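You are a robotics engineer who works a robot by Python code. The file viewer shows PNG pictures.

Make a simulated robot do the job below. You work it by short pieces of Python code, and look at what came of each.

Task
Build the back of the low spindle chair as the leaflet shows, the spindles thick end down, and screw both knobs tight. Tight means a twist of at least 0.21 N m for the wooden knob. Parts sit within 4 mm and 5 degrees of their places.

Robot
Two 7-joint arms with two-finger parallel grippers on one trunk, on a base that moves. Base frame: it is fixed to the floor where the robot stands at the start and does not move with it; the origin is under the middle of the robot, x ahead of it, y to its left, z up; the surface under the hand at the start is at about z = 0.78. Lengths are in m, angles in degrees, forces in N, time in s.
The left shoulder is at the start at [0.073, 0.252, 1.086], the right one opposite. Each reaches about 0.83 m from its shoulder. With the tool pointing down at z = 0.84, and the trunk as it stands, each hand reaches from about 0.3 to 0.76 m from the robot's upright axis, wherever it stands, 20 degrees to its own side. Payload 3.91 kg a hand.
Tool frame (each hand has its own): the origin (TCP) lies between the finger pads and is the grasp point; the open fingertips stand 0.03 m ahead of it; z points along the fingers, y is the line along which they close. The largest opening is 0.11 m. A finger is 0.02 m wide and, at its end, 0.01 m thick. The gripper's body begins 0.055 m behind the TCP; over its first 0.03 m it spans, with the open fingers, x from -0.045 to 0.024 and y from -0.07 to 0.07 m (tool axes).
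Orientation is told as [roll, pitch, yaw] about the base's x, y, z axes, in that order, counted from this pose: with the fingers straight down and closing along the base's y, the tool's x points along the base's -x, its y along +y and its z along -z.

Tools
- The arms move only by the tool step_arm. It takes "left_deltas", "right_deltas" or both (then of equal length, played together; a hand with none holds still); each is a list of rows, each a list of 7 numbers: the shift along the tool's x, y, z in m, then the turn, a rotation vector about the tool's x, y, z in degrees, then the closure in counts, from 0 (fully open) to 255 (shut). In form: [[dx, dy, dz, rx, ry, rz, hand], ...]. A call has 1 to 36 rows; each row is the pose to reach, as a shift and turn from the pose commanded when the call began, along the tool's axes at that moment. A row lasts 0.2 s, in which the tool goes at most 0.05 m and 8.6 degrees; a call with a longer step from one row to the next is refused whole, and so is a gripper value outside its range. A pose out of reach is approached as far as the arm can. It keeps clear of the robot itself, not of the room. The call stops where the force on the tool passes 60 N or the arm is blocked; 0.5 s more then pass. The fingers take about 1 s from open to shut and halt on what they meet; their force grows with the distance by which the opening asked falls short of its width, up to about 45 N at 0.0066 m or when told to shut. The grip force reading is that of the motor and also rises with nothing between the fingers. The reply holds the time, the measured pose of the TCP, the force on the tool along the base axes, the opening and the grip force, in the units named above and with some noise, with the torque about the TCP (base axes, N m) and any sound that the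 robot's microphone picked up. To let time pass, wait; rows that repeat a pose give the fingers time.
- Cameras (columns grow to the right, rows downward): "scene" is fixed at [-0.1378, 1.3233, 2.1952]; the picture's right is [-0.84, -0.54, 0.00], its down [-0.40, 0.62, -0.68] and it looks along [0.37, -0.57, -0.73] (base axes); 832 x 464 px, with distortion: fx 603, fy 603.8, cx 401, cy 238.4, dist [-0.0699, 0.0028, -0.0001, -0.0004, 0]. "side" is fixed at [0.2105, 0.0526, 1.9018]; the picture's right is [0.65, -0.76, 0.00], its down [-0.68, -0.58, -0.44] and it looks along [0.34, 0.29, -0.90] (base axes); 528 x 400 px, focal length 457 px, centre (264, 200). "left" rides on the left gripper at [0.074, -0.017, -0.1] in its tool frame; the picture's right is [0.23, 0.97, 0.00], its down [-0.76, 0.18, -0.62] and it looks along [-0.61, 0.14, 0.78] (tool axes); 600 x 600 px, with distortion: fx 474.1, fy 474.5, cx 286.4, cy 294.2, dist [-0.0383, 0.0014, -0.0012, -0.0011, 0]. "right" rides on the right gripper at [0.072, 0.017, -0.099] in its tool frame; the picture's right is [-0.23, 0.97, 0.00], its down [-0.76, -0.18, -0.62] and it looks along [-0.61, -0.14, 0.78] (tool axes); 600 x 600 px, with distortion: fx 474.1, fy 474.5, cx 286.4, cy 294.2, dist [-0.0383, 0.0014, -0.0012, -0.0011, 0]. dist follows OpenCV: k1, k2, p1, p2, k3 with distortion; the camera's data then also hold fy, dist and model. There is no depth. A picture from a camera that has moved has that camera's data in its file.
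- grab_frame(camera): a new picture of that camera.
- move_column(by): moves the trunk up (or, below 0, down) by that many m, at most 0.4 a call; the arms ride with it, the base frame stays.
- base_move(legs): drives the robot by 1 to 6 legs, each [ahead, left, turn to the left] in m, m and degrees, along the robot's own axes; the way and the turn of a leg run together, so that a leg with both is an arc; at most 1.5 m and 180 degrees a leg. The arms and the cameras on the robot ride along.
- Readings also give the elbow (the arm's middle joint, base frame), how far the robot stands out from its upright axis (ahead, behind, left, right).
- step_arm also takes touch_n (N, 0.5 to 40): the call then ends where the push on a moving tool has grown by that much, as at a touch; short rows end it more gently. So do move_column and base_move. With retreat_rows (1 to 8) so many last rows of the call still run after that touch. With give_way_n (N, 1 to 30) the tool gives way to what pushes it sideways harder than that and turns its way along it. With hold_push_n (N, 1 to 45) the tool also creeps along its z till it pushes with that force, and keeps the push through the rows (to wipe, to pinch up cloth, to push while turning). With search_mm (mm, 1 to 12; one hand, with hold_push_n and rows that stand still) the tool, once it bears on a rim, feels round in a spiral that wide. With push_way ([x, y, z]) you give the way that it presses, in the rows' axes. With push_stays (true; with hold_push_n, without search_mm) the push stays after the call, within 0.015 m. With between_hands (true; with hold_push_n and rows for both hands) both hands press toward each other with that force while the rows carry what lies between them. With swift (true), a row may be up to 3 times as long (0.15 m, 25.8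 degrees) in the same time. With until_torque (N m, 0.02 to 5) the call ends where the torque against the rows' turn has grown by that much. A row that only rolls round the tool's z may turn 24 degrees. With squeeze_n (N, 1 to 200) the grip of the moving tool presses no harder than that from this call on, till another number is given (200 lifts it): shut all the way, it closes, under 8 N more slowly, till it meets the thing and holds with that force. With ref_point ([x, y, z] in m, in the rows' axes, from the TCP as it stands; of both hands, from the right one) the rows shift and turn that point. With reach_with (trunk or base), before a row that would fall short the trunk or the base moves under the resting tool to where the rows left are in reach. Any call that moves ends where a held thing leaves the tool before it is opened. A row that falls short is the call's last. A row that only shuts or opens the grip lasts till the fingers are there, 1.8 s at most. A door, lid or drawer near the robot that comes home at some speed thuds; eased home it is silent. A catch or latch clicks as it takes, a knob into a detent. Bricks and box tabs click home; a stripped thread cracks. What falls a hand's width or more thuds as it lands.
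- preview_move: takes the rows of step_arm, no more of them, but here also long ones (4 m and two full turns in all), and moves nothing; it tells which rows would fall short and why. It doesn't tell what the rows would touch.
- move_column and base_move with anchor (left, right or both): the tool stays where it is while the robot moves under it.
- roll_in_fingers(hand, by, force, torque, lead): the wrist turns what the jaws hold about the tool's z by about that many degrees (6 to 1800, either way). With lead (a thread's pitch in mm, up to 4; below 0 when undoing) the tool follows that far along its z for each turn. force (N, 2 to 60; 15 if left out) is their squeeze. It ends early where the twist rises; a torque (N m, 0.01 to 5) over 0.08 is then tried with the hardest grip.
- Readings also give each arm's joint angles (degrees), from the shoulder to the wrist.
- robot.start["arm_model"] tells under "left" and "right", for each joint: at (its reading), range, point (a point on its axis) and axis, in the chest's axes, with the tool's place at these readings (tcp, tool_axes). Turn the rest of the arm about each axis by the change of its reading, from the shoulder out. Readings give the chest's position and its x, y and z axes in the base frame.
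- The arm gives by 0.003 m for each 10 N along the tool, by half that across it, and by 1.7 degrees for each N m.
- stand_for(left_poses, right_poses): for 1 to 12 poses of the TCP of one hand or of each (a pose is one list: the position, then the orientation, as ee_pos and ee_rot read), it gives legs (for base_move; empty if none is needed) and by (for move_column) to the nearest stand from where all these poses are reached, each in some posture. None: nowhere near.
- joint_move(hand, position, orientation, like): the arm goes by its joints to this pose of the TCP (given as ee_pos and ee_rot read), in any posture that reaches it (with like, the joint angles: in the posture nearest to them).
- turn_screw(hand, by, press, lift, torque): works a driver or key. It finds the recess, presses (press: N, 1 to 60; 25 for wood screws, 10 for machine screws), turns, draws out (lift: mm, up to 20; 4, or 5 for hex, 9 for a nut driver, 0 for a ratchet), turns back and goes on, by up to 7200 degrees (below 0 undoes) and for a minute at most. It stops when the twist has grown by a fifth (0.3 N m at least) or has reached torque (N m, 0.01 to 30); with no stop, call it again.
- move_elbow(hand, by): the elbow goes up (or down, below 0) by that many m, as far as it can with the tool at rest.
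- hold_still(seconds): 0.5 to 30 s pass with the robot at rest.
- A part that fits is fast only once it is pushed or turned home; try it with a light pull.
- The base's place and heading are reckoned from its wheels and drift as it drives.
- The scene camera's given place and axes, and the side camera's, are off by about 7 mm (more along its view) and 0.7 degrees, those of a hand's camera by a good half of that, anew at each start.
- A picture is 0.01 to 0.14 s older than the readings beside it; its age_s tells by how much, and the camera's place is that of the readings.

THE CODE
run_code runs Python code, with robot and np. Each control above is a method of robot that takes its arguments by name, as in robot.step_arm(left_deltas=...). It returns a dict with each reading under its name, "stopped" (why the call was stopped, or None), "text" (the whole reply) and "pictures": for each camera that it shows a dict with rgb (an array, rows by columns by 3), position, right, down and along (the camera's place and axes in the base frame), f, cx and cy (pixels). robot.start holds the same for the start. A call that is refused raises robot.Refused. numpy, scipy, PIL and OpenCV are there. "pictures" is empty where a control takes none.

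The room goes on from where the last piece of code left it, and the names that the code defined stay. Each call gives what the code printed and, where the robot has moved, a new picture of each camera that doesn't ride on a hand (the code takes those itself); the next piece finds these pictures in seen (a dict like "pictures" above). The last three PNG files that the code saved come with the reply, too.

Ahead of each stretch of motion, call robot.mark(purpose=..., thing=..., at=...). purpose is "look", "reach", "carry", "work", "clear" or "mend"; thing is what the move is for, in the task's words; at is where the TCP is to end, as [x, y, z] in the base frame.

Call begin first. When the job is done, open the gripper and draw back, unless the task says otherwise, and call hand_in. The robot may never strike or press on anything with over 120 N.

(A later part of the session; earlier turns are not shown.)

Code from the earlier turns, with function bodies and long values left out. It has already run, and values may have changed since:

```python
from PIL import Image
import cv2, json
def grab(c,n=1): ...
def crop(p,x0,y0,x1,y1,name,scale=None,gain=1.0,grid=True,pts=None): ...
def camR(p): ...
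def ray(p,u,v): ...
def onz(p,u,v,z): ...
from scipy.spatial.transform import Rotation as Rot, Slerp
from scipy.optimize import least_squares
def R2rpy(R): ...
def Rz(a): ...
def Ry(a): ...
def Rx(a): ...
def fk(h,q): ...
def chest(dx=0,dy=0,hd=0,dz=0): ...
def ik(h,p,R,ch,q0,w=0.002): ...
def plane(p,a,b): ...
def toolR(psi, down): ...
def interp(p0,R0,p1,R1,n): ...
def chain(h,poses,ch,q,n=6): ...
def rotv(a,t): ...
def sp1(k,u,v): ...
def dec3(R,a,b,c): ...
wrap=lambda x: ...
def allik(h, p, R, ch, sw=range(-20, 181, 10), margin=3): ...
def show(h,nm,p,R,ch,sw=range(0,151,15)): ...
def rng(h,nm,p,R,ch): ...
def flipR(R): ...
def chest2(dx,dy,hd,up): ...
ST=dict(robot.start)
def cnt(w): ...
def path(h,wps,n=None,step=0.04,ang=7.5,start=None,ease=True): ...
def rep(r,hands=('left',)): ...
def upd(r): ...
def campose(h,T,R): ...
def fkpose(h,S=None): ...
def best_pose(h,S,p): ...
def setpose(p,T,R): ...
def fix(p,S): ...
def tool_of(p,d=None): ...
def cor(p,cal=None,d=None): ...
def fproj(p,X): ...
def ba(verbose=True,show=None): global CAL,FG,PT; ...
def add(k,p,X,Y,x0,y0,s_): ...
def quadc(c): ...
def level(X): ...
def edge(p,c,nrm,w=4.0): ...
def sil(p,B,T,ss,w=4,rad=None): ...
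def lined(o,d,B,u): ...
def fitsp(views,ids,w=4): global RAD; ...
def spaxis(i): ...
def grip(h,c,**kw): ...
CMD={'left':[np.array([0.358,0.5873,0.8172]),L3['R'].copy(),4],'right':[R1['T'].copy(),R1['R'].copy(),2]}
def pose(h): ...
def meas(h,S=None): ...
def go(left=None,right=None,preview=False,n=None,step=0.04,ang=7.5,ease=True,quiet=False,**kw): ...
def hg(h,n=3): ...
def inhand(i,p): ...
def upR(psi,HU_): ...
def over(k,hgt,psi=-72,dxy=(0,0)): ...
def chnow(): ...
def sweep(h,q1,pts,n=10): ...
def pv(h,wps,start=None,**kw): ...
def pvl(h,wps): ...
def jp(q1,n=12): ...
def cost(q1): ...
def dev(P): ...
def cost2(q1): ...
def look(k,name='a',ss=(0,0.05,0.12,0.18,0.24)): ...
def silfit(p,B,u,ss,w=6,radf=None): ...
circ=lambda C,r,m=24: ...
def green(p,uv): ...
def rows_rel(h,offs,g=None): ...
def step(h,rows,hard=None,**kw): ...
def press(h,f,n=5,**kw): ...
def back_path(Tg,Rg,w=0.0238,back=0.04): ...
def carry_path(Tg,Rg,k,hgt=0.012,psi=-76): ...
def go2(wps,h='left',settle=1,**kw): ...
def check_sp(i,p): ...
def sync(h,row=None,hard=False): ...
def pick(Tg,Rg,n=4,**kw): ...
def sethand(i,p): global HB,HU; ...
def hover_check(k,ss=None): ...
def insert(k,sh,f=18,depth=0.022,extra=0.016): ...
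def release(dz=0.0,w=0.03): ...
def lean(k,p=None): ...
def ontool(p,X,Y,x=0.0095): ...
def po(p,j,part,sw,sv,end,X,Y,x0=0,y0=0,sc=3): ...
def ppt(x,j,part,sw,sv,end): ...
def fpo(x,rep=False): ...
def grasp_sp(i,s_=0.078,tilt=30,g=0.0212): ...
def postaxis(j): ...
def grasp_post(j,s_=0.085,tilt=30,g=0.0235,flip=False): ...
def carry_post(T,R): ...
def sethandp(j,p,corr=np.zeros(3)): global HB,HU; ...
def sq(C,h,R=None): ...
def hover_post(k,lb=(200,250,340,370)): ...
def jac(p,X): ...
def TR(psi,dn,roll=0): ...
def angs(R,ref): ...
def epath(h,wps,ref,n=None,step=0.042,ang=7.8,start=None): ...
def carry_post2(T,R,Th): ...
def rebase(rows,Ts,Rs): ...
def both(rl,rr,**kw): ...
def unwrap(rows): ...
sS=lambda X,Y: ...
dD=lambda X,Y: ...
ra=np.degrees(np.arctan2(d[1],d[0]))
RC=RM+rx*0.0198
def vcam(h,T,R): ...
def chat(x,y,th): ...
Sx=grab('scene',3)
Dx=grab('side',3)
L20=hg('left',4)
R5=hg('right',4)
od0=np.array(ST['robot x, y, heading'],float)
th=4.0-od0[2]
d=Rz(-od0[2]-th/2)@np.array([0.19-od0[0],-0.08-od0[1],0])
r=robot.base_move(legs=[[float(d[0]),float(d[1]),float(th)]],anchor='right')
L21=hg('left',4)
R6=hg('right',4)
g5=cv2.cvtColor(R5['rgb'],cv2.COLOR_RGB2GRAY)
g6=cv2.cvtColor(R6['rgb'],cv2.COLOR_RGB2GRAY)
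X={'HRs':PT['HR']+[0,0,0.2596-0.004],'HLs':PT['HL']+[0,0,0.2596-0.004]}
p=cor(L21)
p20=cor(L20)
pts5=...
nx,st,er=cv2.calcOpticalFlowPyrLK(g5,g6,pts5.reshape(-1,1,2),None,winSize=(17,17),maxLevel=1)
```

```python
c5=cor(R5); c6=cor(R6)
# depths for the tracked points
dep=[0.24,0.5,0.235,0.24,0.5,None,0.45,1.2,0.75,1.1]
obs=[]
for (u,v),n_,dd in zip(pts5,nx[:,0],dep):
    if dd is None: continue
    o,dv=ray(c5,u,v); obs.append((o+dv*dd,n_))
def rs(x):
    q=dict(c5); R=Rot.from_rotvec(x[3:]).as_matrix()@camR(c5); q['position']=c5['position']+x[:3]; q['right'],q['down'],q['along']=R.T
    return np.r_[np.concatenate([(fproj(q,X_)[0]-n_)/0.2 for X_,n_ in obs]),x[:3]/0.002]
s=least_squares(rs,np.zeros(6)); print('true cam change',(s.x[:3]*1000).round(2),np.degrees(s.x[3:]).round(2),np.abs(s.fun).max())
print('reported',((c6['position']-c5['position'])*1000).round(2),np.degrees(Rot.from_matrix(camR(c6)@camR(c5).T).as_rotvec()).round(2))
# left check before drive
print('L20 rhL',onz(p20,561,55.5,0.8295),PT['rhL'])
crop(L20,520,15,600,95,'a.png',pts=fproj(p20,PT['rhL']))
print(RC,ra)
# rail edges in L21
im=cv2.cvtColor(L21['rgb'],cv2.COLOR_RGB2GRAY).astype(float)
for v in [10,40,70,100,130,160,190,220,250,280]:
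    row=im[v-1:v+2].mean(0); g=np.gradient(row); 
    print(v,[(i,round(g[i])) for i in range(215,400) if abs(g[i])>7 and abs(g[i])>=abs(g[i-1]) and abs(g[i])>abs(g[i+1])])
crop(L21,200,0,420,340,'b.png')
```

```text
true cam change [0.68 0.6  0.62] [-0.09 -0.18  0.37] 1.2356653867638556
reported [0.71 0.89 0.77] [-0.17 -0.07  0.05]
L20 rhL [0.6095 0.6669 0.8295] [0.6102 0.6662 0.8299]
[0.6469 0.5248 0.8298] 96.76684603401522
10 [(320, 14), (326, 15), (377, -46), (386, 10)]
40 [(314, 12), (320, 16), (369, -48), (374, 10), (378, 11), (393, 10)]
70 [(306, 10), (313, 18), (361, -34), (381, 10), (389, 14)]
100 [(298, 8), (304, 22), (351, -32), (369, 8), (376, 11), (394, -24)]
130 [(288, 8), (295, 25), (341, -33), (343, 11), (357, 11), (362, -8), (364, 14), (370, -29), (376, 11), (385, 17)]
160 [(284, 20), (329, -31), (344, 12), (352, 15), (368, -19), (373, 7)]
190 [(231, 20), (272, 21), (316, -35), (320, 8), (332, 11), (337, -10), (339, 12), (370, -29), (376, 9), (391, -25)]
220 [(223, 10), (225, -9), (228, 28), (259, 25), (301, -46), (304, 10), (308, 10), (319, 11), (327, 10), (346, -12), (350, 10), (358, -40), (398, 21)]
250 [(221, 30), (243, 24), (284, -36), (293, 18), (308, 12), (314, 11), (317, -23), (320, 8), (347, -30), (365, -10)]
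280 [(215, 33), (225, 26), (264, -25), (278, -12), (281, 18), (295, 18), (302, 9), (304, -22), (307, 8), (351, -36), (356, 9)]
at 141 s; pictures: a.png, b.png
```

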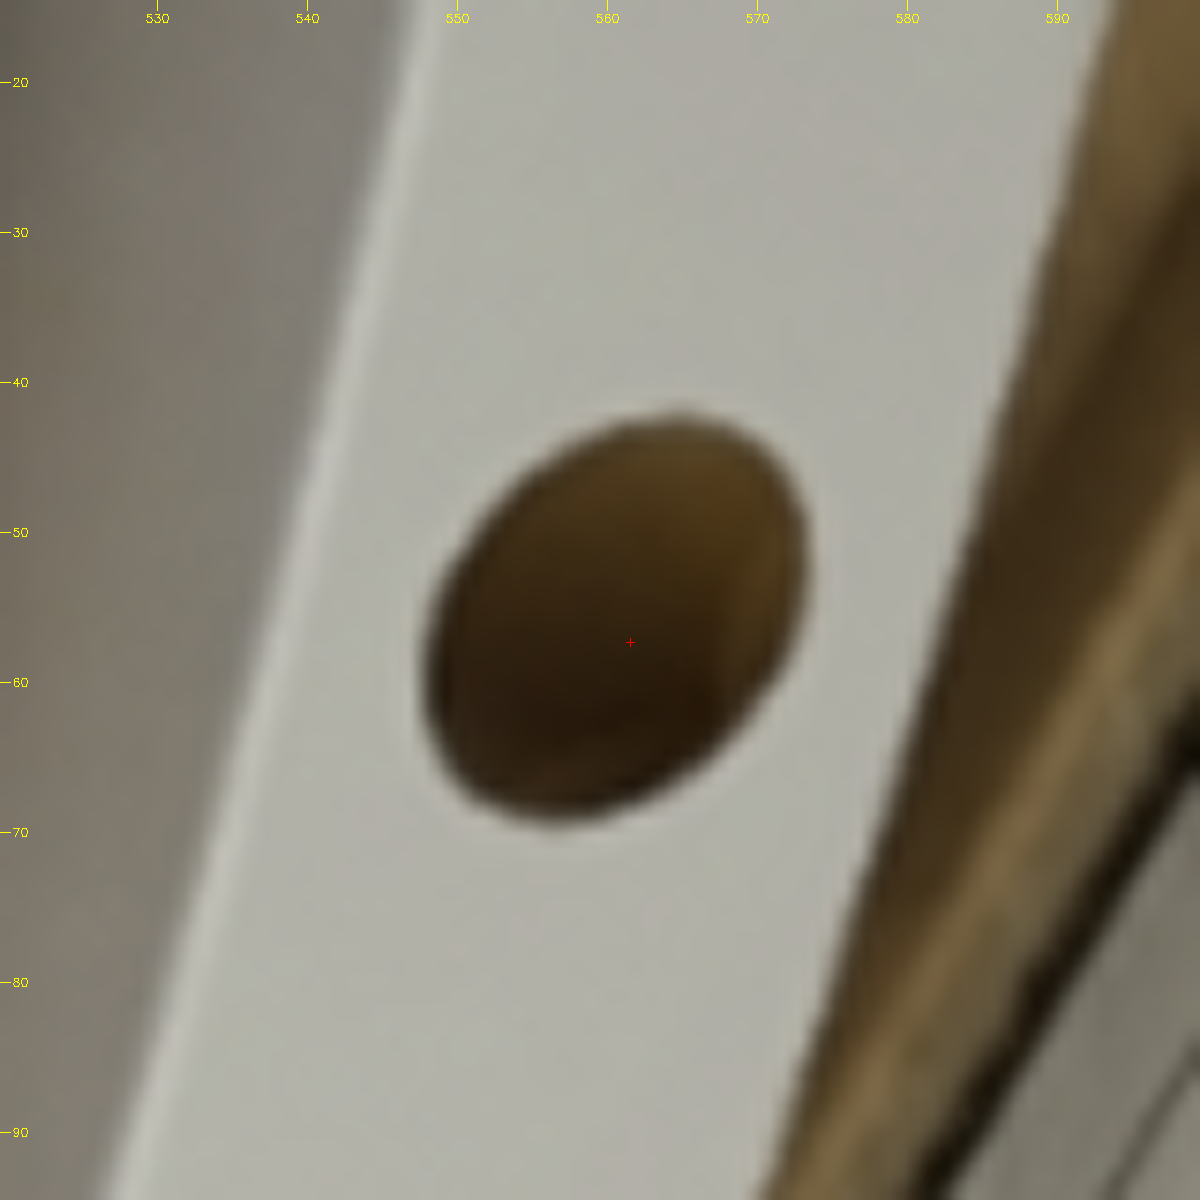

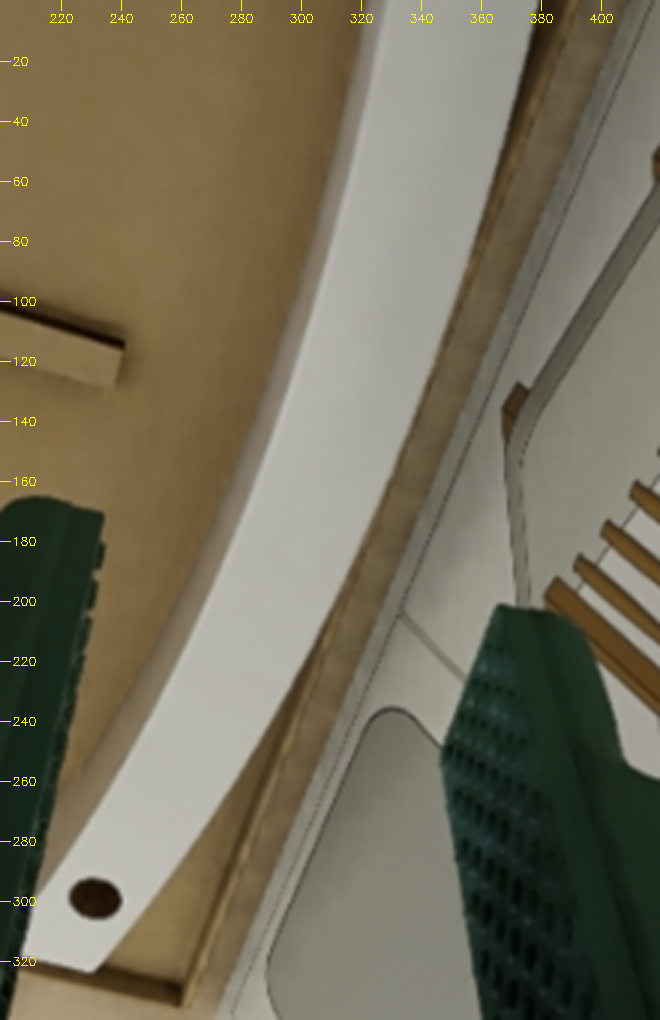

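```python
dth=-0.30
def MAPf(X):
    X=np.array(X,float); c=np.array([0.585,-0.317,0]); return (Rz(dth)@(X-c).T).T+c+np.array([-0.0005,0.0,0])
print(MAPf(PT['rhR']),MAPf(PT['A7']),MAPf(PT['h3']))
def edge(im,v,u,w=3):
    row=im[v-1:v+2].mean(0); g=np.abs(np.gradient(row)); i=u-w+np.argmax(g[u-w:u+w+1]); a,b,c=g[i-1:i+2]; return i+0.5*(a-c)/(a-2*b+c)
E=[(10,326,377),(40,320,369),(70,313,361),(100,304,351),(130,295,341),(160,284,329),(190,272,316),(220,259,301),(250,243,284),(280,225,264)]
mid=(MAPf(PT['rhR'])+MAPf(PT['rhL']))/2; ang_=ra+dth; al=Rz(ang_)@[1,0,0]; ou=Rz(ang_)@[0,-1,0]
for v,a,b in E:
    A_=onz(p,edge(im,v,a,2),v,0.8295); B_=onz(p,edge(im,v,b,2),v,0.8295)
    print(v,'in',np.round([(A_-mid)@al,(A_-mid)@ou],4),'out',np.round([(B_-mid)@al,(B_-mid)@ou],4))
im20=cv2.cvtColor(L20['rgb'],cv2.COLOR_RGB2GRAY).astype(float)
mid0=(PT['rhR']+PT['rhL'])/2; al0=Rz(ra)@[1,0,0]; ou0=Rz(ra)@[0,-1,0]
for v in [20,60,100,140,180,220,250,280]:
    row=im20[v-1:v+2].mean(0); g=np.gradient(row); 
    es=[i for i in range(400,598) if abs(g[i])>6 and abs(g[i])>=abs(g[i-1]) and abs(g[i])>abs(g[i+1])]
    print(v,[(i,round(g[i]),np.round([(onz(p20,i,v,0.8295)-mid0)@al0,(onz(p20,i,v,0.8295)-mid0)@ou0],4).tolist()) for i in es[:4]])
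crop(L20,400,0,600,340,'b.png')
```

```text
[0.6474 0.3785 0.8298] [0.4676 0.4836 0.7994] [0.6928 0.031  0.8387]
10 in [0.0668 0.0009] out [0.0754 0.027 ]
40 in [0.0519 0.0027] out [0.0605 0.0289]
70 in [0.0357 0.0042] out [0.0444 0.0306]
100 in [0.0183 0.0052] out [0.027  0.0319]
130 in [-0.0006  0.0056] out [0.0082 0.0326]
160 in [-0.0213  0.0052] out [-0.0124  0.0325]
190 in [-0.0439  0.0039] out [-0.0349  0.0316]
220 in [-0.0689  0.0014] out [-0.0597  0.0296]
250 in [-0.0966 -0.0029] out [-0.0873  0.0257]
280 in [-0.1276 -0.0093] out [-0.1181  0.0197]
20 [(546, 24, [0.1594, -0.0189]), (592, -32, [0.166, 0.006])]
60 [(481, -8, [0.1316, -0.0443]), (536, 25, [0.1396, -0.0134]), (548, -68, [0.1414, -0.0067]), (571, 46, [0.1448, 0.0064])]
100 [(525, 24, [0.1179, -0.008]), (568, -28, [0.1245, 0.0175]), (572, -8, [0.1252, 0.0199]), (576, -14, [0.1258, 0.0223])]
140 [(512, 23, [0.0938, -0.0031]), (554, -54, [0.1005, 0.023]), (556, 29, [0.1008, 0.0243]), (565, -13, [0.1023, 0.0299])]
180 [(497, 23, [0.0668, 0.001]), (537, -23, [0.0734, 0.0272]), (541, -14, [0.0741, 0.0298]), (544, 10, [0.0746, 0.0318])]
220 [(480, 22, [0.0364, 0.0043]), (518, -20, [0.043, 0.0306]), (543, -22, [0.0474, 0.048]), (556, 15, [0.0497, 0.0571])]
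250 [(407, 35, [0.0005, -0.0363]), (434, -7, [0.0053, -0.0169]), (465, 23, [0.0108, 0.0054]), (502, -21, [0.0175, 0.0322])]
280 [(436, 31, [-0.0197, -0.0038]), (448, 24, [-0.0175, 0.0052]), (484, -16, [-0.0108, 0.0325]), (509, -23, [-0.0061, 0.0515])]
at 141 s; pictures: b.png
```

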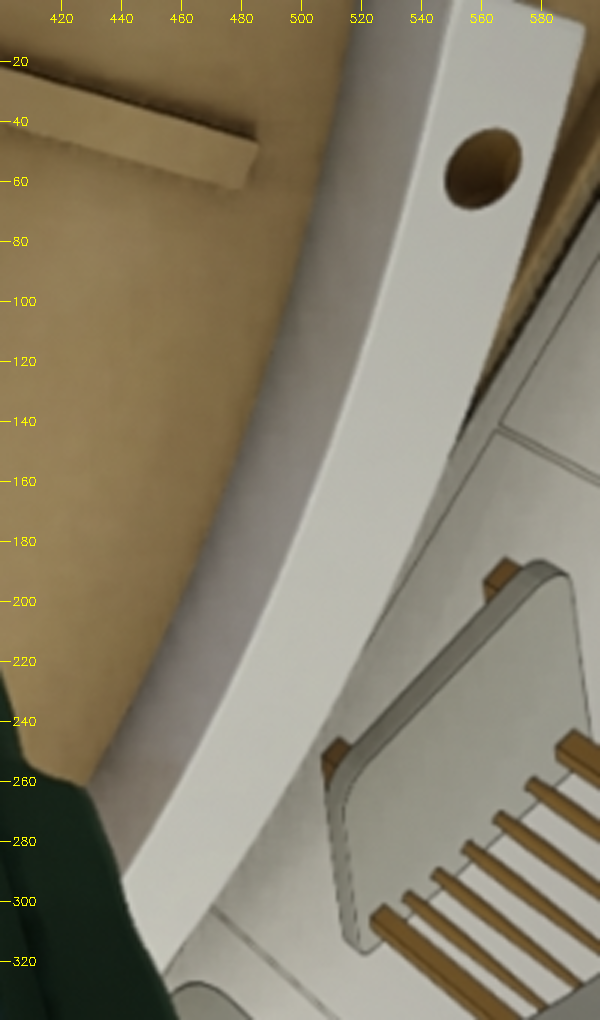

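```python
RCn=mid+0.0191*ou; ryn=ang_-180
Tg=np.array([RCn[0],RCn[1],0.831]); Rg=TR(ryn,90,180); print(Tg,ryn)
robot.mark(purpose='reach',thing='top rail',at=[float(x) for x in Tg])
rows=path('left',[(Tg+[-0.004,0.004,0.10],Rg),(Tg+[0,0,0.045],Rg),(Tg,Rg)],step=0.032); rows+=[rows[-1]]
print(len(rows),robot.preview_move(left_deltas=rows)['text'])
T0_,R0_=pose('left')
for x in rows: print((T0_+R0_@np.array(x[:3])).round(4))
# the carry, as seen from here
H3=MAPf(PT['h3']); Rp=TR(-82.1+dth,90,180)
print(pvl('left',[(Tg,Rg),(Tg+[0,0,0.08],Rg),(Tg+[-0.02,-0.05,0.25],Rg),(np.array([0.66,0.36,1.17]),Rp),(np.array([H3[0],H3[1],1.17]),Rp),(np.array([H3[0],H3[1],1.085]),Rp)]))
```

```text
[0.6501 0.5244 0.831 ] -83.53315396598478
9 every row is in reach
[0.6285 0.5435 1.0051]
[0.6367 0.5367 0.9792]
[0.6428 0.5314 0.9529]
[0.6467 0.5279 0.9261]
[0.6492 0.5253 0.8987]
[0.6501 0.5244 0.8711]
[0.6501 0.5244 0.8435]
[0.6501 0.5244 0.831 ]
[0.6501 0.5244 0.831 ]
every row is in reach
at 141 s; pictures: scene, side
```

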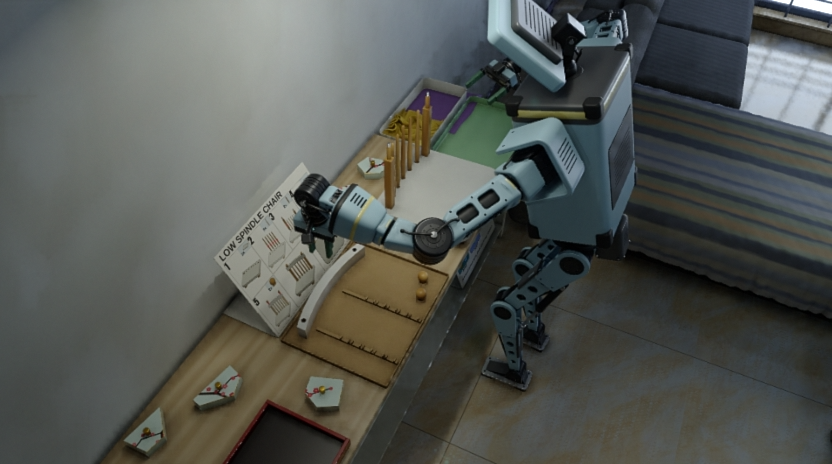

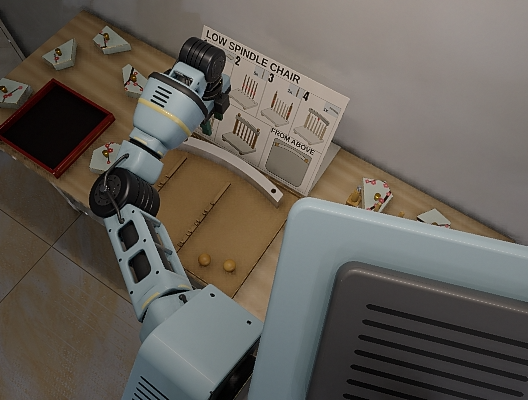

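```python
r=step('left',rows)
L22=hg('left',4); p=cor(L22)
Image.fromarray(L22['rgb']).save('l.png')
print(fproj(p,MAPf(PT['rhR'])))
```

```text
t 142.7 stopped None
left [0.6488, 0.5242, 0.8305] [-0.1, 0.0, -83.5] F [0.0, -0.5, 0.0] T [0.01, -0.02, 0.01] w 0.0394 0.0 q [59.3, 52.7, -37.6, 56.1, 61.8, -83.7, -95.2] el [0.3587, 0.4337, 1.0668]
["left joints allow a turn about the tool's z of: [80.0, -310.0]"]
  read-aim [-1.3 -0.2 -0.5] [0.02 0.12 0.06]
[[176.2312 513.916 ]]
at 143 s; pictures: scene, side, l.png
```

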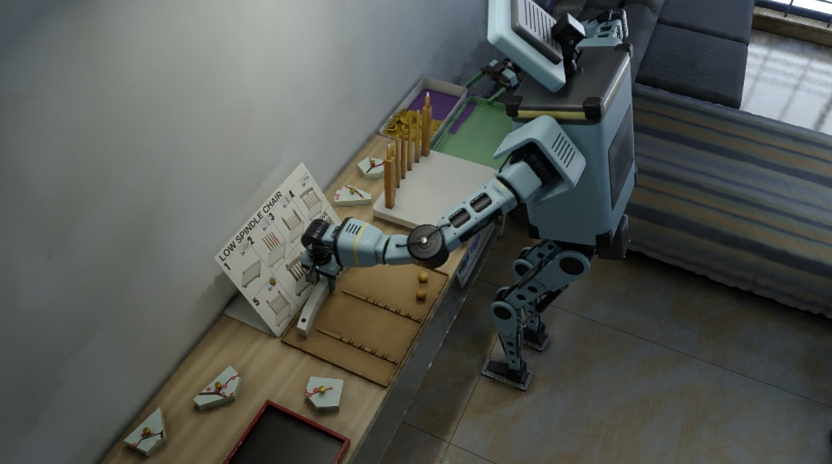

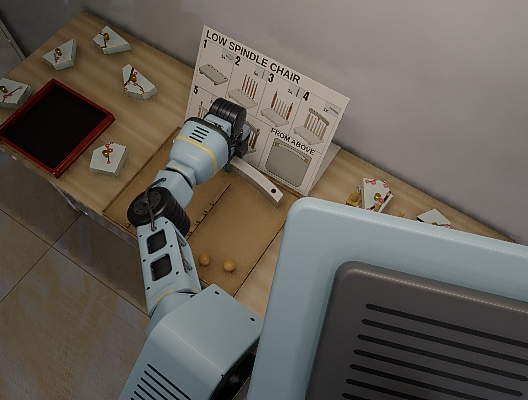

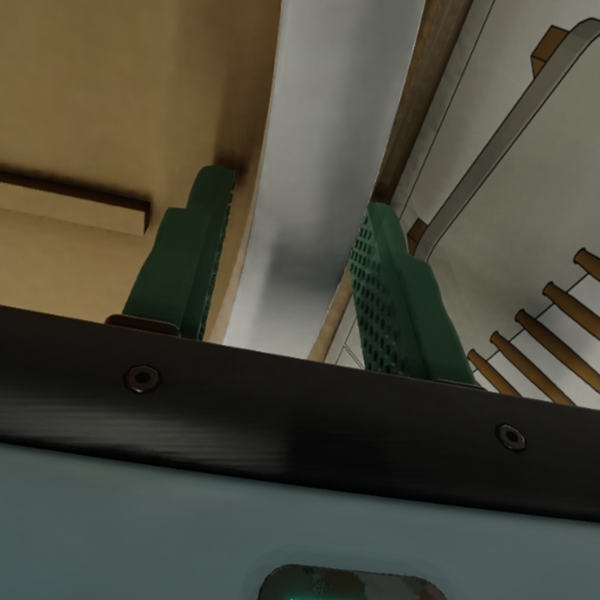

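```python
def railedges(P_,vs,ua,ub,ztool=0.001):
    # top-face edges in the tool frame (z of tool = ztool)
    c=cor(P_); T,R=tool_of(P_); im=cv2.cvtColor(P_['rgb'],cv2.COLOR_RGB2GRAY).astype(float); out=[]
    for v,a,b in zip(vs,ua,ub):
        e=[]
        for u in (a,b):
            uu=edge(im,v,int(u),4); o,d=ray(c,uu,v); o=R.T@(o-T); d=R.T@d; X=o+d*(ztool-o[2])/d[2]; e.append(X); 
        out.append(e); print(v,np.round(e[0][:2]*1000,1),np.round(e[1][:2]*1000,1))
    return np.array(out)
crop(L22,200,0,440,360,'a.png',gain=1.3)
im=cv2.cvtColor(L22['rgb'],cv2.COLOR_RGB2GRAY).astype(float)
for v in range(10,340,30):
    row=im[v-1:v+2].mean(0); g=np.gradient(row)
    print(v,[(i,round(g[i])) for i in range(215,440) if abs(g[i])>6 and abs(g[i])>=abs(g[i-1]) and abs(g[i])>abs(g[i+1])])
```

```text
10 [(280, 29), (423, -40)]
40 [(277, 25), (280, 8), (413, 8), (416, -32)]
70 [(273, 30), (276, 8), (408, -30)]
100 [(269, 30), (273, 8), (400, -37), (432, 16)]
130 [(264, 25), (268, 10), (391, -24), (420, 16), (437, -13), (439, 20)]
160 [(259, 19), (263, 11), (382, -31), (386, -6), (407, 18), (424, -15), (426, 17)]
190 [(230, 7), (254, 12), (258, 10), (373, -33), (395, 21), (411, -14), (413, 17)]
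220 [(225, -7), (228, 22), (246, 8), (251, -6), (253, 9), (365, -20), (367, 20), (370, -9), (400, 13), (415, -23), (422, 21), (431, -26), (433, 8)]
250 [(221, 22), (238, 11), (247, 13), (354, 9), (358, -7), (363, -13), (365, 13), (367, -12), (370, 9), (378, -6), (406, 11), (409, -15), (415, 15), (431, -12), (433, 19)]
280 [(215, 26), (229, 12), (240, 12), (265, -6), (341, 16), (353, -14), (356, 10), (366, -11), (369, 7), (372, -7), (374, 7), (436, 18)]
310 [(219, 10), (232, 14), (342, -10), (345, 23), (355, -25), (365, -9), (368, 10), (373, 8)]
at 143 s; pictures: a.png
```

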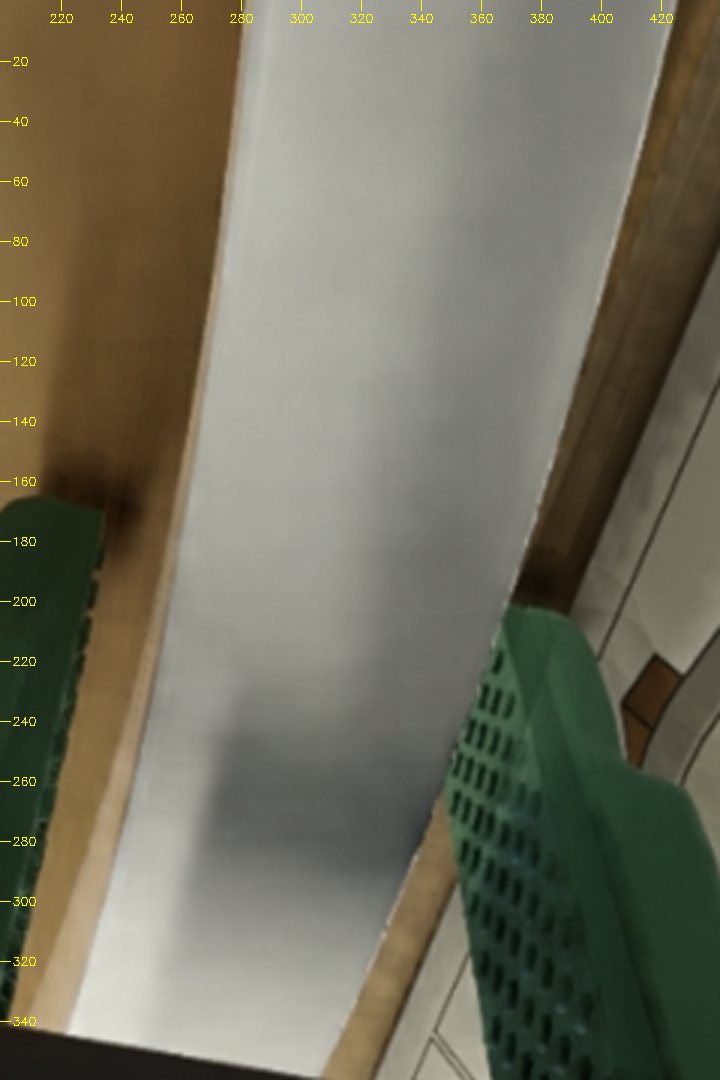

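```python
def edge2(im,v,u,w=1):
    row=im[v-1:v+2].mean(0); g=np.abs(np.gradient(row)); i=u-w+np.argmax(g[u-w:u+w+1]); a,b,c=g[i-1:i+2]; return i+0.5*(a-c)/(a-2*b+c)
def totool(P_,u,v,zt):
    c=cor(P_); T,R=tool_of(P_); o,d=ray(c,u,v); o=R.T@(o-T); d=R.T@d; return o+d*(zt-o[2])/d[2]
zt=tool_of(L22)[0][2]-0.8295
for v,a,b in [(40,280,416),(70,276,408),(100,273,400),(130,268,391),(160,263,382),(190,258,373),(280,240,341)]:
    print(v,(totool(L22,edge2(im,v,a),v,zt)*1000).round(1),(totool(L22,edge2(im,v,b),v,zt)*1000).round(1))
Tgrip,Rgrip=pose('left')
r=grip('left',255)
L23=hg('left',4); Image.fromarray(L23['rgb']).save('l.png')
im=cv2.cvtColor(L23['rgb'],cv2.COLOR_RGB2GRAY).astype(float)
for v in range(10,340,30):
    row=im[v-1:v+2].mean(0); g=np.gradient(row)
    print(v,[(i,round(g[i])) for i in range(215,440) if abs(g[i])>6 and abs(g[i])>=abs(g[i-1]) and abs(g[i])>abs(g[i+1])])
```

```text
40 [ 52.2 -16.    1.2] [58.7 10.2  1.2]
70 [ 46.5 -15.5   1.2] [53.1 10.8  1.2]
100 [ 40.5 -14.8   1.2] [47.  11.5  1.2]
130 [ 34.  -14.4   1.2] [40.5 11.9  1.2]
160 [ 27.  -14.    1.2] [33.5 12.5  1.2]
190 [ 19.3 -13.6   1.2] [25.9 13.   1.2]
280 [ -8.2 -13.2   1.2] [-1.5 13.6  1.2]
t 143.3 stopped None
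left [0.6489, 0.5241, 0.8306] [-0.1, 0.1, -83.5] F [0.8, -0.4, 0.2] T [0.0, 0.09, 0.02] w 0.0278 44.7 q [59.3, 52.7, -37.6, 56.2, 61.8, -83.7, -95.2] el [0.3587, 0.4337, 1.0668]
["left joints allow a turn about the tool's z of: [80.0, -310.0]"]
10 [(279, 22), (282, 8), (421, -33)]
40 [(275, 32), (412, 15), (414, -42)]
70 [(272, 26), (406, -28)]
100 [(268, 30), (271, 10), (398, -35), (432, 14)]
130 [(263, 30), (267, 10), (389, -24), (419, 16), (436, -15), (438, 21)]
160 [(230, -8), (258, 31), (262, 10), (378, 8), (381, -34), (407, 16), (423, -17), (425, 16)]
190 [(253, 24), (257, 14), (369, 7), (372, -28), (394, 20), (410, -17), (412, 17)]
220 [(248, 19), (252, 14), (361, -13), (383, 10), (397, -17), (399, 19), (415, -28), (422, 23), (430, -29), (433, 9)]
250 [(252, 7), (257, 6), (345, -8), (350, -8), (389, 11), (408, -32), (415, 19), (428, 7), (430, -16), (432, 19)]
280 [(239, 44), (352, 8), (357, 10), (416, 14), (421, -13), (423, 20)]
310 [(235, 50), (323, -6), (326, 13), (336, -31), (348, -11), (351, 12), (363, -6), (366, 10), (424, 13), (427, 20)]
at 143 s; pictures: scene, side, l.png
```

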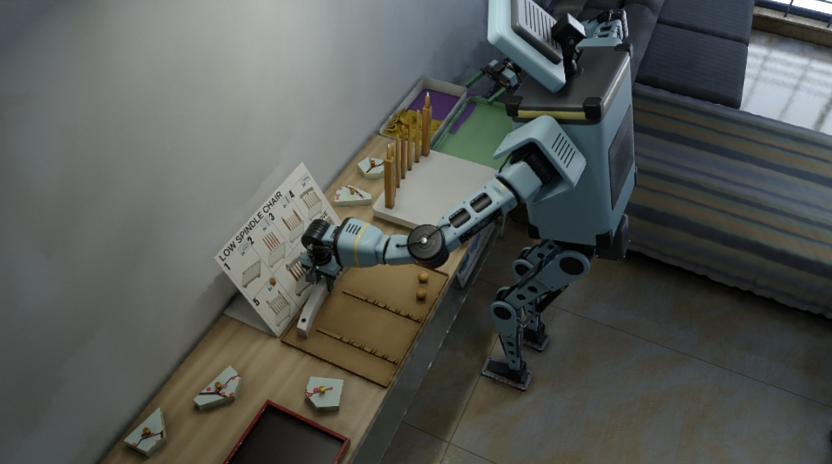

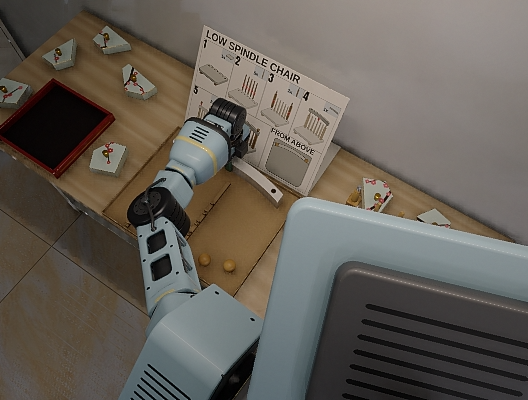

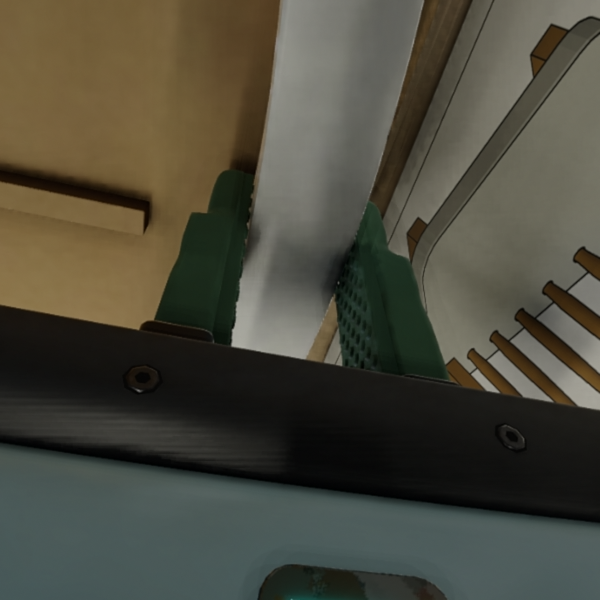

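```python
Tgr,Rgr=meas('left'); Tgr=0.5*(Tgr+Tgrip); Rgr=Rgrip
# rail holes in the tool frame: along from the tray measurement, across from the held picture
hRt=Rgr.T@(MAPf(PT['rhR'])-Tgr); hLt=Rgr.T@(MAPf(PT['rhL'])-Tgr); print(hRt,hLt)
zt=Tgr[2]-0.8295
for v,a,b in [(70,276,406),(100,271,398),(130,267,389),(160,262,381),(190,257,372)]:
    print(v,(totool(L23,edge2(im,v,a),v,zt)*1000).round(1),(totool(L23,edge2(im,v,b),v,zt)*1000).round(1))
HLn,HRn=MAPf(PT['HL']),MAPf(PT['HR']); hd=np.degrees(np.arctan2(*(HLn-HRn)[[1,0]])); print(HLn,HRn,hd,np.linalg.norm(HLn-HRn),np.linalg.norm(hLt-hRt))
ym=-0.0194; hm=np.array([(hRt[0]+hLt[0])/2,ym,0])
Rp=TR(hd-180,90,180); Tp=(HLn+HRn)/2-Rp@hm; Tp[2]=1.160; print(Tp)
wps=[(Tgr+[-0.002,0,0.05],Rgr),(Tgr+[-0.004,-0.02,0.20],Rgr),(np.array([0.652,0.42,1.150]),Rgr),(np.array([0.664,0.28,1.180]),TR(-83,90,180)),(np.array([0.684,0.09,1.178]),Rp),(Tp,Rp)]
rows=path('left',wps,step=0.038); rows+=[rows[-1]]*2
T0_,R0_=pose('left')
for x in rows: print((T0_+R0_@np.array(x[:3])).round(3))
print(len(rows),robot.preview_move(left_deltas=rows)['text'])
```

```text
[-0.1445 -0.0181  0.0008] [ 0.1449 -0.018   0.0008]
70 [ 46.5 -15.8   1.1] [53.  10.5  1.1]
100 [ 40.4 -15.2   1.1] [47.  11.1  1.1]
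130 [ 33.9 -14.7   1.1] [40.4 11.5  1.1]
160 [ 26.9 -14.2   1.1] [33.5 12.2  1.1]
190 [ 19.3 -13.9   1.1] [25.9 12.7  1.1]
[0.6539 0.1722 0.8388] [ 0.6924 -0.1158  0.8387] 97.61677264968907 0.2905478218039919 0.2893920349548288
[0.6924 0.0305 1.16  ]
[0.648 0.524 0.853]
[0.647 0.524 0.89 ]
[0.646 0.522 0.928]
[0.646 0.517 0.966]
[0.645 0.51  1.002]
[0.645 0.502 1.037]
[0.646 0.488 1.073]
[0.648 0.466 1.108]
[0.65  0.44  1.136]
[0.653 0.413 1.153]
[0.655 0.38  1.164]
[0.658 0.343 1.173]
[0.662 0.303 1.179]
[0.665 0.266 1.18 ]
[0.669 0.229 1.18 ]
[0.673 0.192 1.18 ]
[0.677 0.155 1.179]
[0.681 0.118 1.179]
[0.685 0.082 1.177]
[0.69  0.046 1.166]
[0.692 0.031 1.16 ]
[0.692 0.031 1.16 ]
[0.692 0.031 1.16 ]
23 every row is in reach
at 143 s; pictures: scene, side
```

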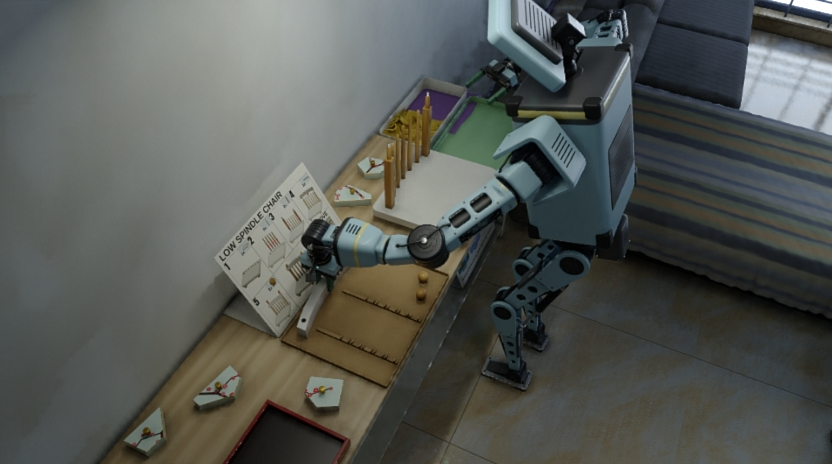

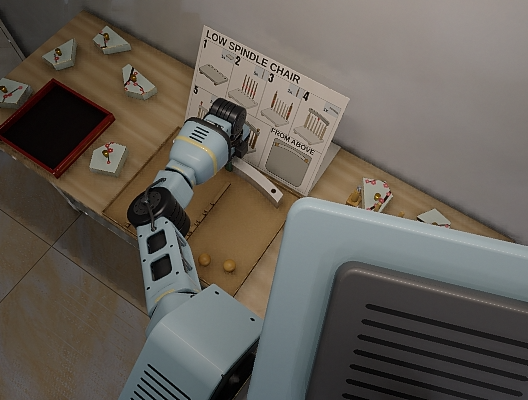

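```python
robot.mark(purpose='carry',thing='top rail',at=[0.6924,0.0305,1.087])
r=step('left',rows)
L24=hg('left',4); R7=hg('right',5); S2=grab('scene',5)
Image.fromarray(L24['rgb']).save('l.png'); crop(R7,240,160,480,400,'r.png',gain=1.5)
crop(S2,360,50,460,180,'s.png',gain=1.3)
```

```text
t 148.0 stopped None
left [0.6925, 0.032, 1.1621] [0.1, -0.1, -82.7] F [-0.2, -0.5, -2.5] T [0.02, -0.03, 0.02] w 0.0278 45.3 q [120.8, 20.3, -86.2, 83.5, 101.9, -99.7, -21.9] el [0.5165, 0.282, 1.2944]
["left joints allow a turn about the tool's z of: [150.0, -200.0]"]
  read-aim [-0.2  1.4  2.3] [-0.09 -0.12 -0.31]
at 148 s; pictures: scene, side, l.png, r.png, s.png
```

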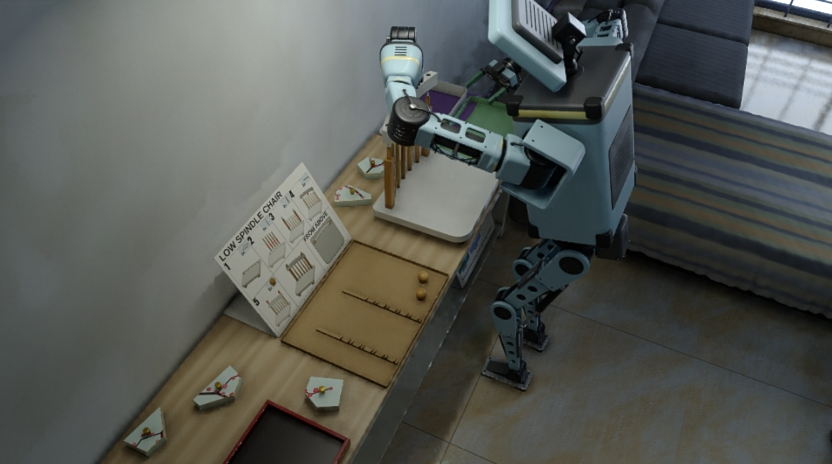

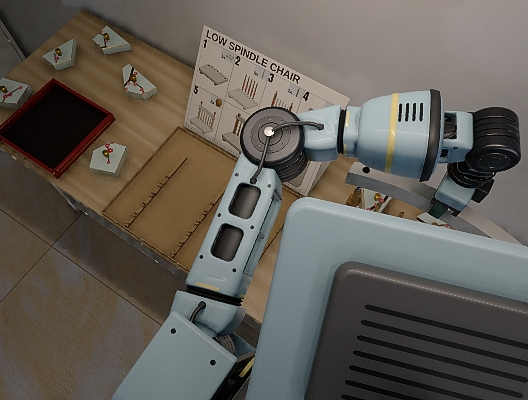

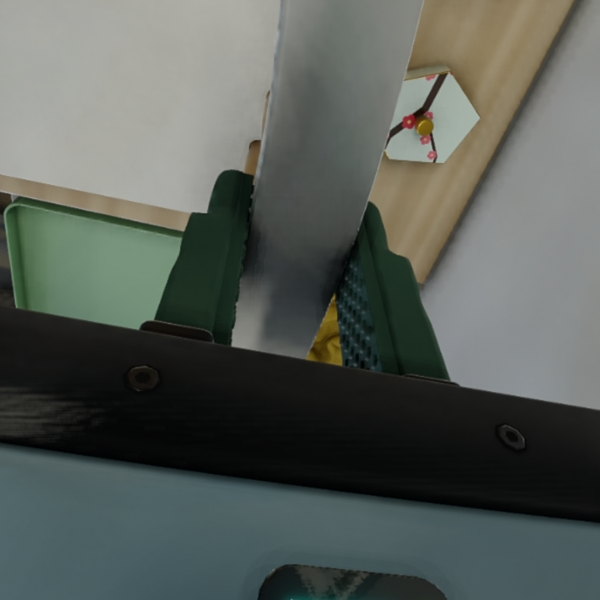

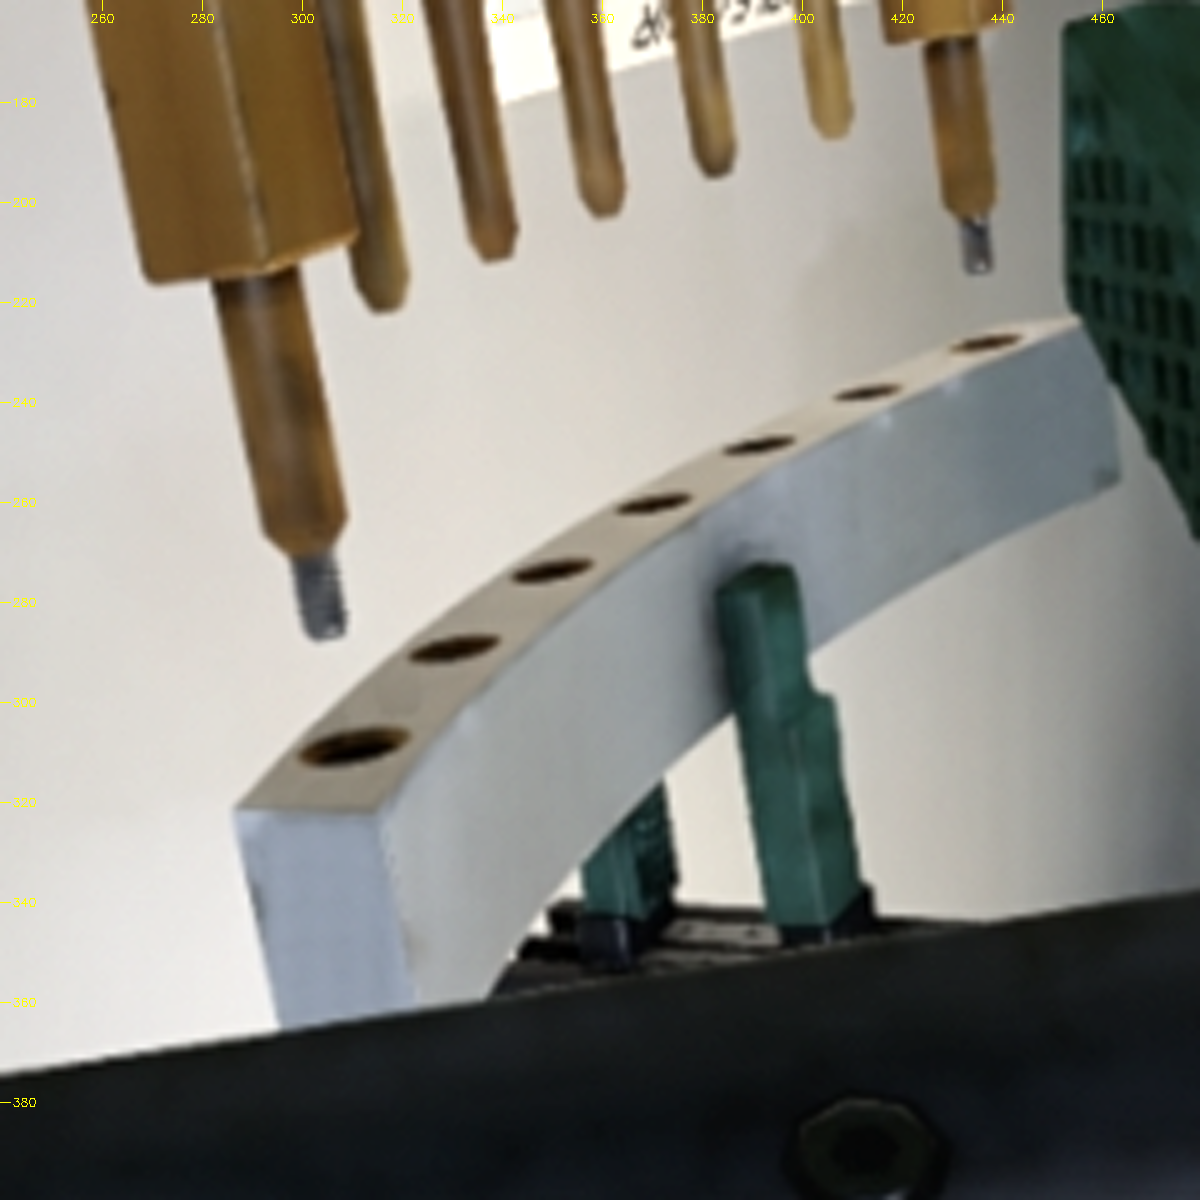

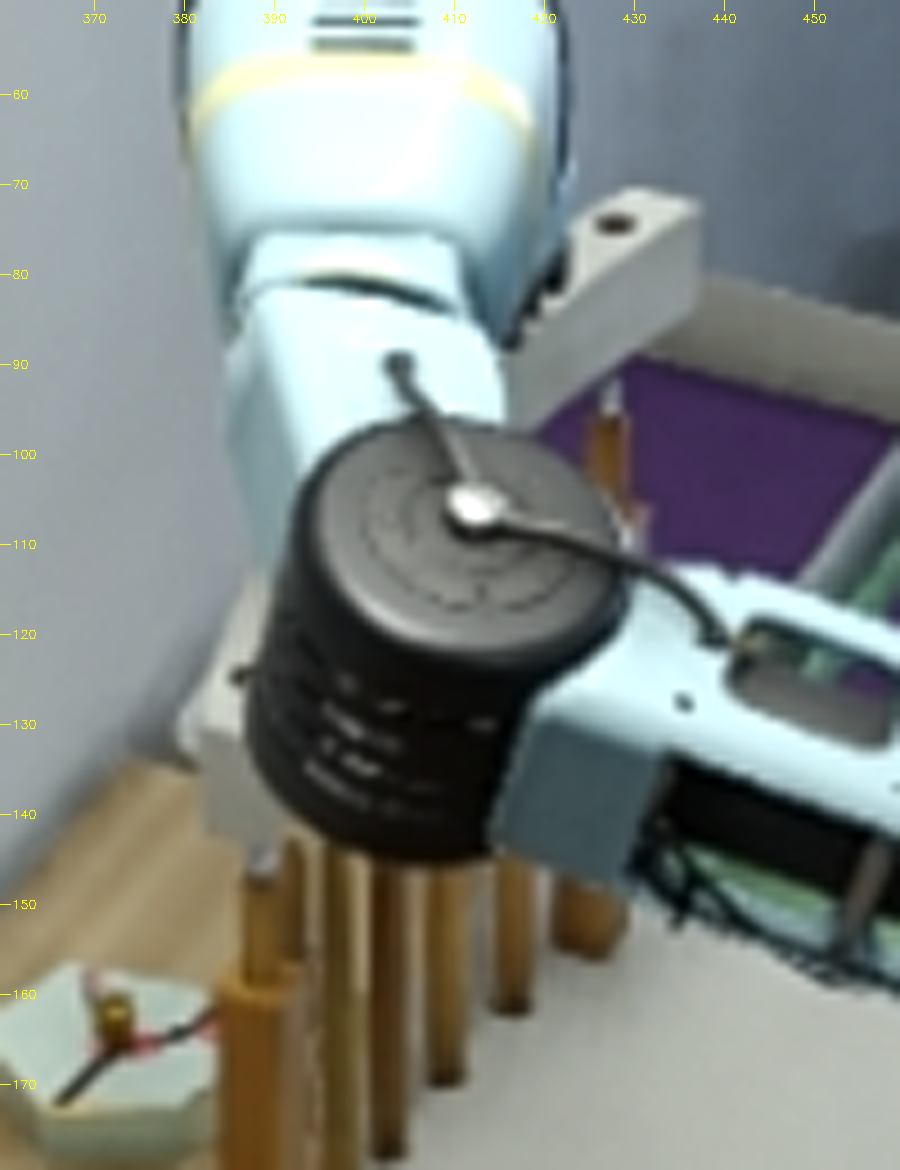

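```python
D2=grab('side',6)
crop(D2,335,150,415,230,'d.png',gain=1.5)
def blob(P_,u,v,wu,wv):
    im=P_['rgb'].astype(float)[...,2]; x0,y0=int(u-wu),int(v-wv); a=im[y0:int(v+wv)+1,x0:int(u+wu)+1]
    big=cv2.resize(a,None,fx=8,fy=8,interpolation=cv2.INTER_CUBIC); hi=np.percentile(a,70); lo=np.percentile(a,6)
    m=(big<0.5*(hi+lo)).astype(np.uint8); n,lab,stt,cen=cv2.connectedComponentsWithStats(m)
    k=lab[int((v-y0+.5)*8),int((u-x0+.5)*8)]; cs,_=cv2.findContours((lab==k).astype(np.uint8),cv2.RETR_EXTERNAL,cv2.CHAIN_APPROX_NONE)
    (cx,cy),(a1,a2),an=cv2.fitEllipse(max(cs,key=len)); return np.array([(cx+.5)/8-.5+x0,(cy+.5)/8-.5+y0]),(round(a1/8,1),round(a2/8,1),round(an))
keys=['HR','h5','h4','h3','h2','h1','HL']
g0=[(310.5,309),(330.5,289),(350,273.5),(370.5,260),(391.5,248.5),(413,238),(436.5,228)]
HC=[]
for k,(u,v) in zip(keys,g0):
    c,e=blob(R7,u,v,14,6); HC.append(c); print(k,c.round(2),e)
def cl(P_,v,u,w):
    # centre of an upright in row v against the pale wall
    row=P_['rgb'].astype(float)[v,int(u-w):int(u+w)+1,2]; g=np.gradient(row); 
    def pk(i): a,b,c=g[i-1:i+2]; return i+0.5*(a-c)/(a-2*b+c)
    n=len(g); i=1+np.argmin(g[1:n//2]); j=n//2+np.argmax(g[n//2:-1]); return int(u-w)+(pk(i)+pk(j))/2,pk(j)-pk(i)
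AX={'HR':[(v,291+(v-215)*0.19,13) for v in range(226,262,4)],'h5':[(v,315.6+(v-214)*0.17,8) for v in (211,213,215)],'h4':[(v,337.7+(v-203)*0.16,9) for v in range(188,206,3)],
 'h3':[(v,359.7+(v-195)*0.15,8) for v in range(180,197,3)],'h2':[(v,382.3+(v-188)*0.14,8) for v in range(174,189,3)],'h1':[(v,405.7+(v-181)*0.13,8) for v in range(169,182,3)],'HL':[(v,433.3+(v-196)*0.12,9) for v in range(172,198,3)]}
UP={}
for k in keys:
    a=np.array([[cl(R7,v,u,w)[0],v,cl(R7,v,u,w)[1]] for v,u,w in AX[k]]); UP[k]=a; print(k,a.mean(0).round(2),np.polyfit(a[:,1],a[:,0],1).round(3))
c7=cor(R7)
for k in keys: print(k,fproj(c7,MAPf(PT[k])+[0,0,{'HR':.2596,'HL':.2596}.get(k,.218)]).round(1))
crop(R7,285,255,325,320,'a.png',gain=1.5,pts=HC); crop(R7,420,190,455,240,'b.png',gain=1.5,pts=HC)
```

```text
HR [310.18 308.94] (6.3, 21.7, 79)
h5 [330.29 289.4 ] (4.4, 17.8, 80)
h4 [349.84 273.78] (3.9, 16.8, 79)
h3 [370.43 260.37] (3.5, 15.8, 80)
h2 [391.51 248.74] (3.3, 15.6, 80)
h1 [413.39 238.08] (3.1, 14.4, 81)
HL [436.65 228.22] (3.0, 14.0, 81)
HR [296.08 242.    17.96] [  0.203 247.061]
h5 [315.43 213.    11.25] [  0.159 281.536]
h4 [336.27 195.5   10.23] [  0.179 301.327]
h3 [358.36 187.5    9.58] [  0.166 327.317]
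h2 [380.92 180.     9.  ] [  0.164 351.428]
h1 [404.82 175.     8.75] [  0.146 379.257]
HL [431.62 184.    11.3 ] [  0.13  407.668]
HR [[305.2 287.6]]
h5 [[317.5 223.2]]
h4 [[339.6 213.1]]
h3 [[361.7 204.2]]
h2 [[384.  196.1]]
h1 [[407.1 188.6]]
HL [[435.9 215. ]]
at 148 s; pictures: d.png, a.png, b.png
```

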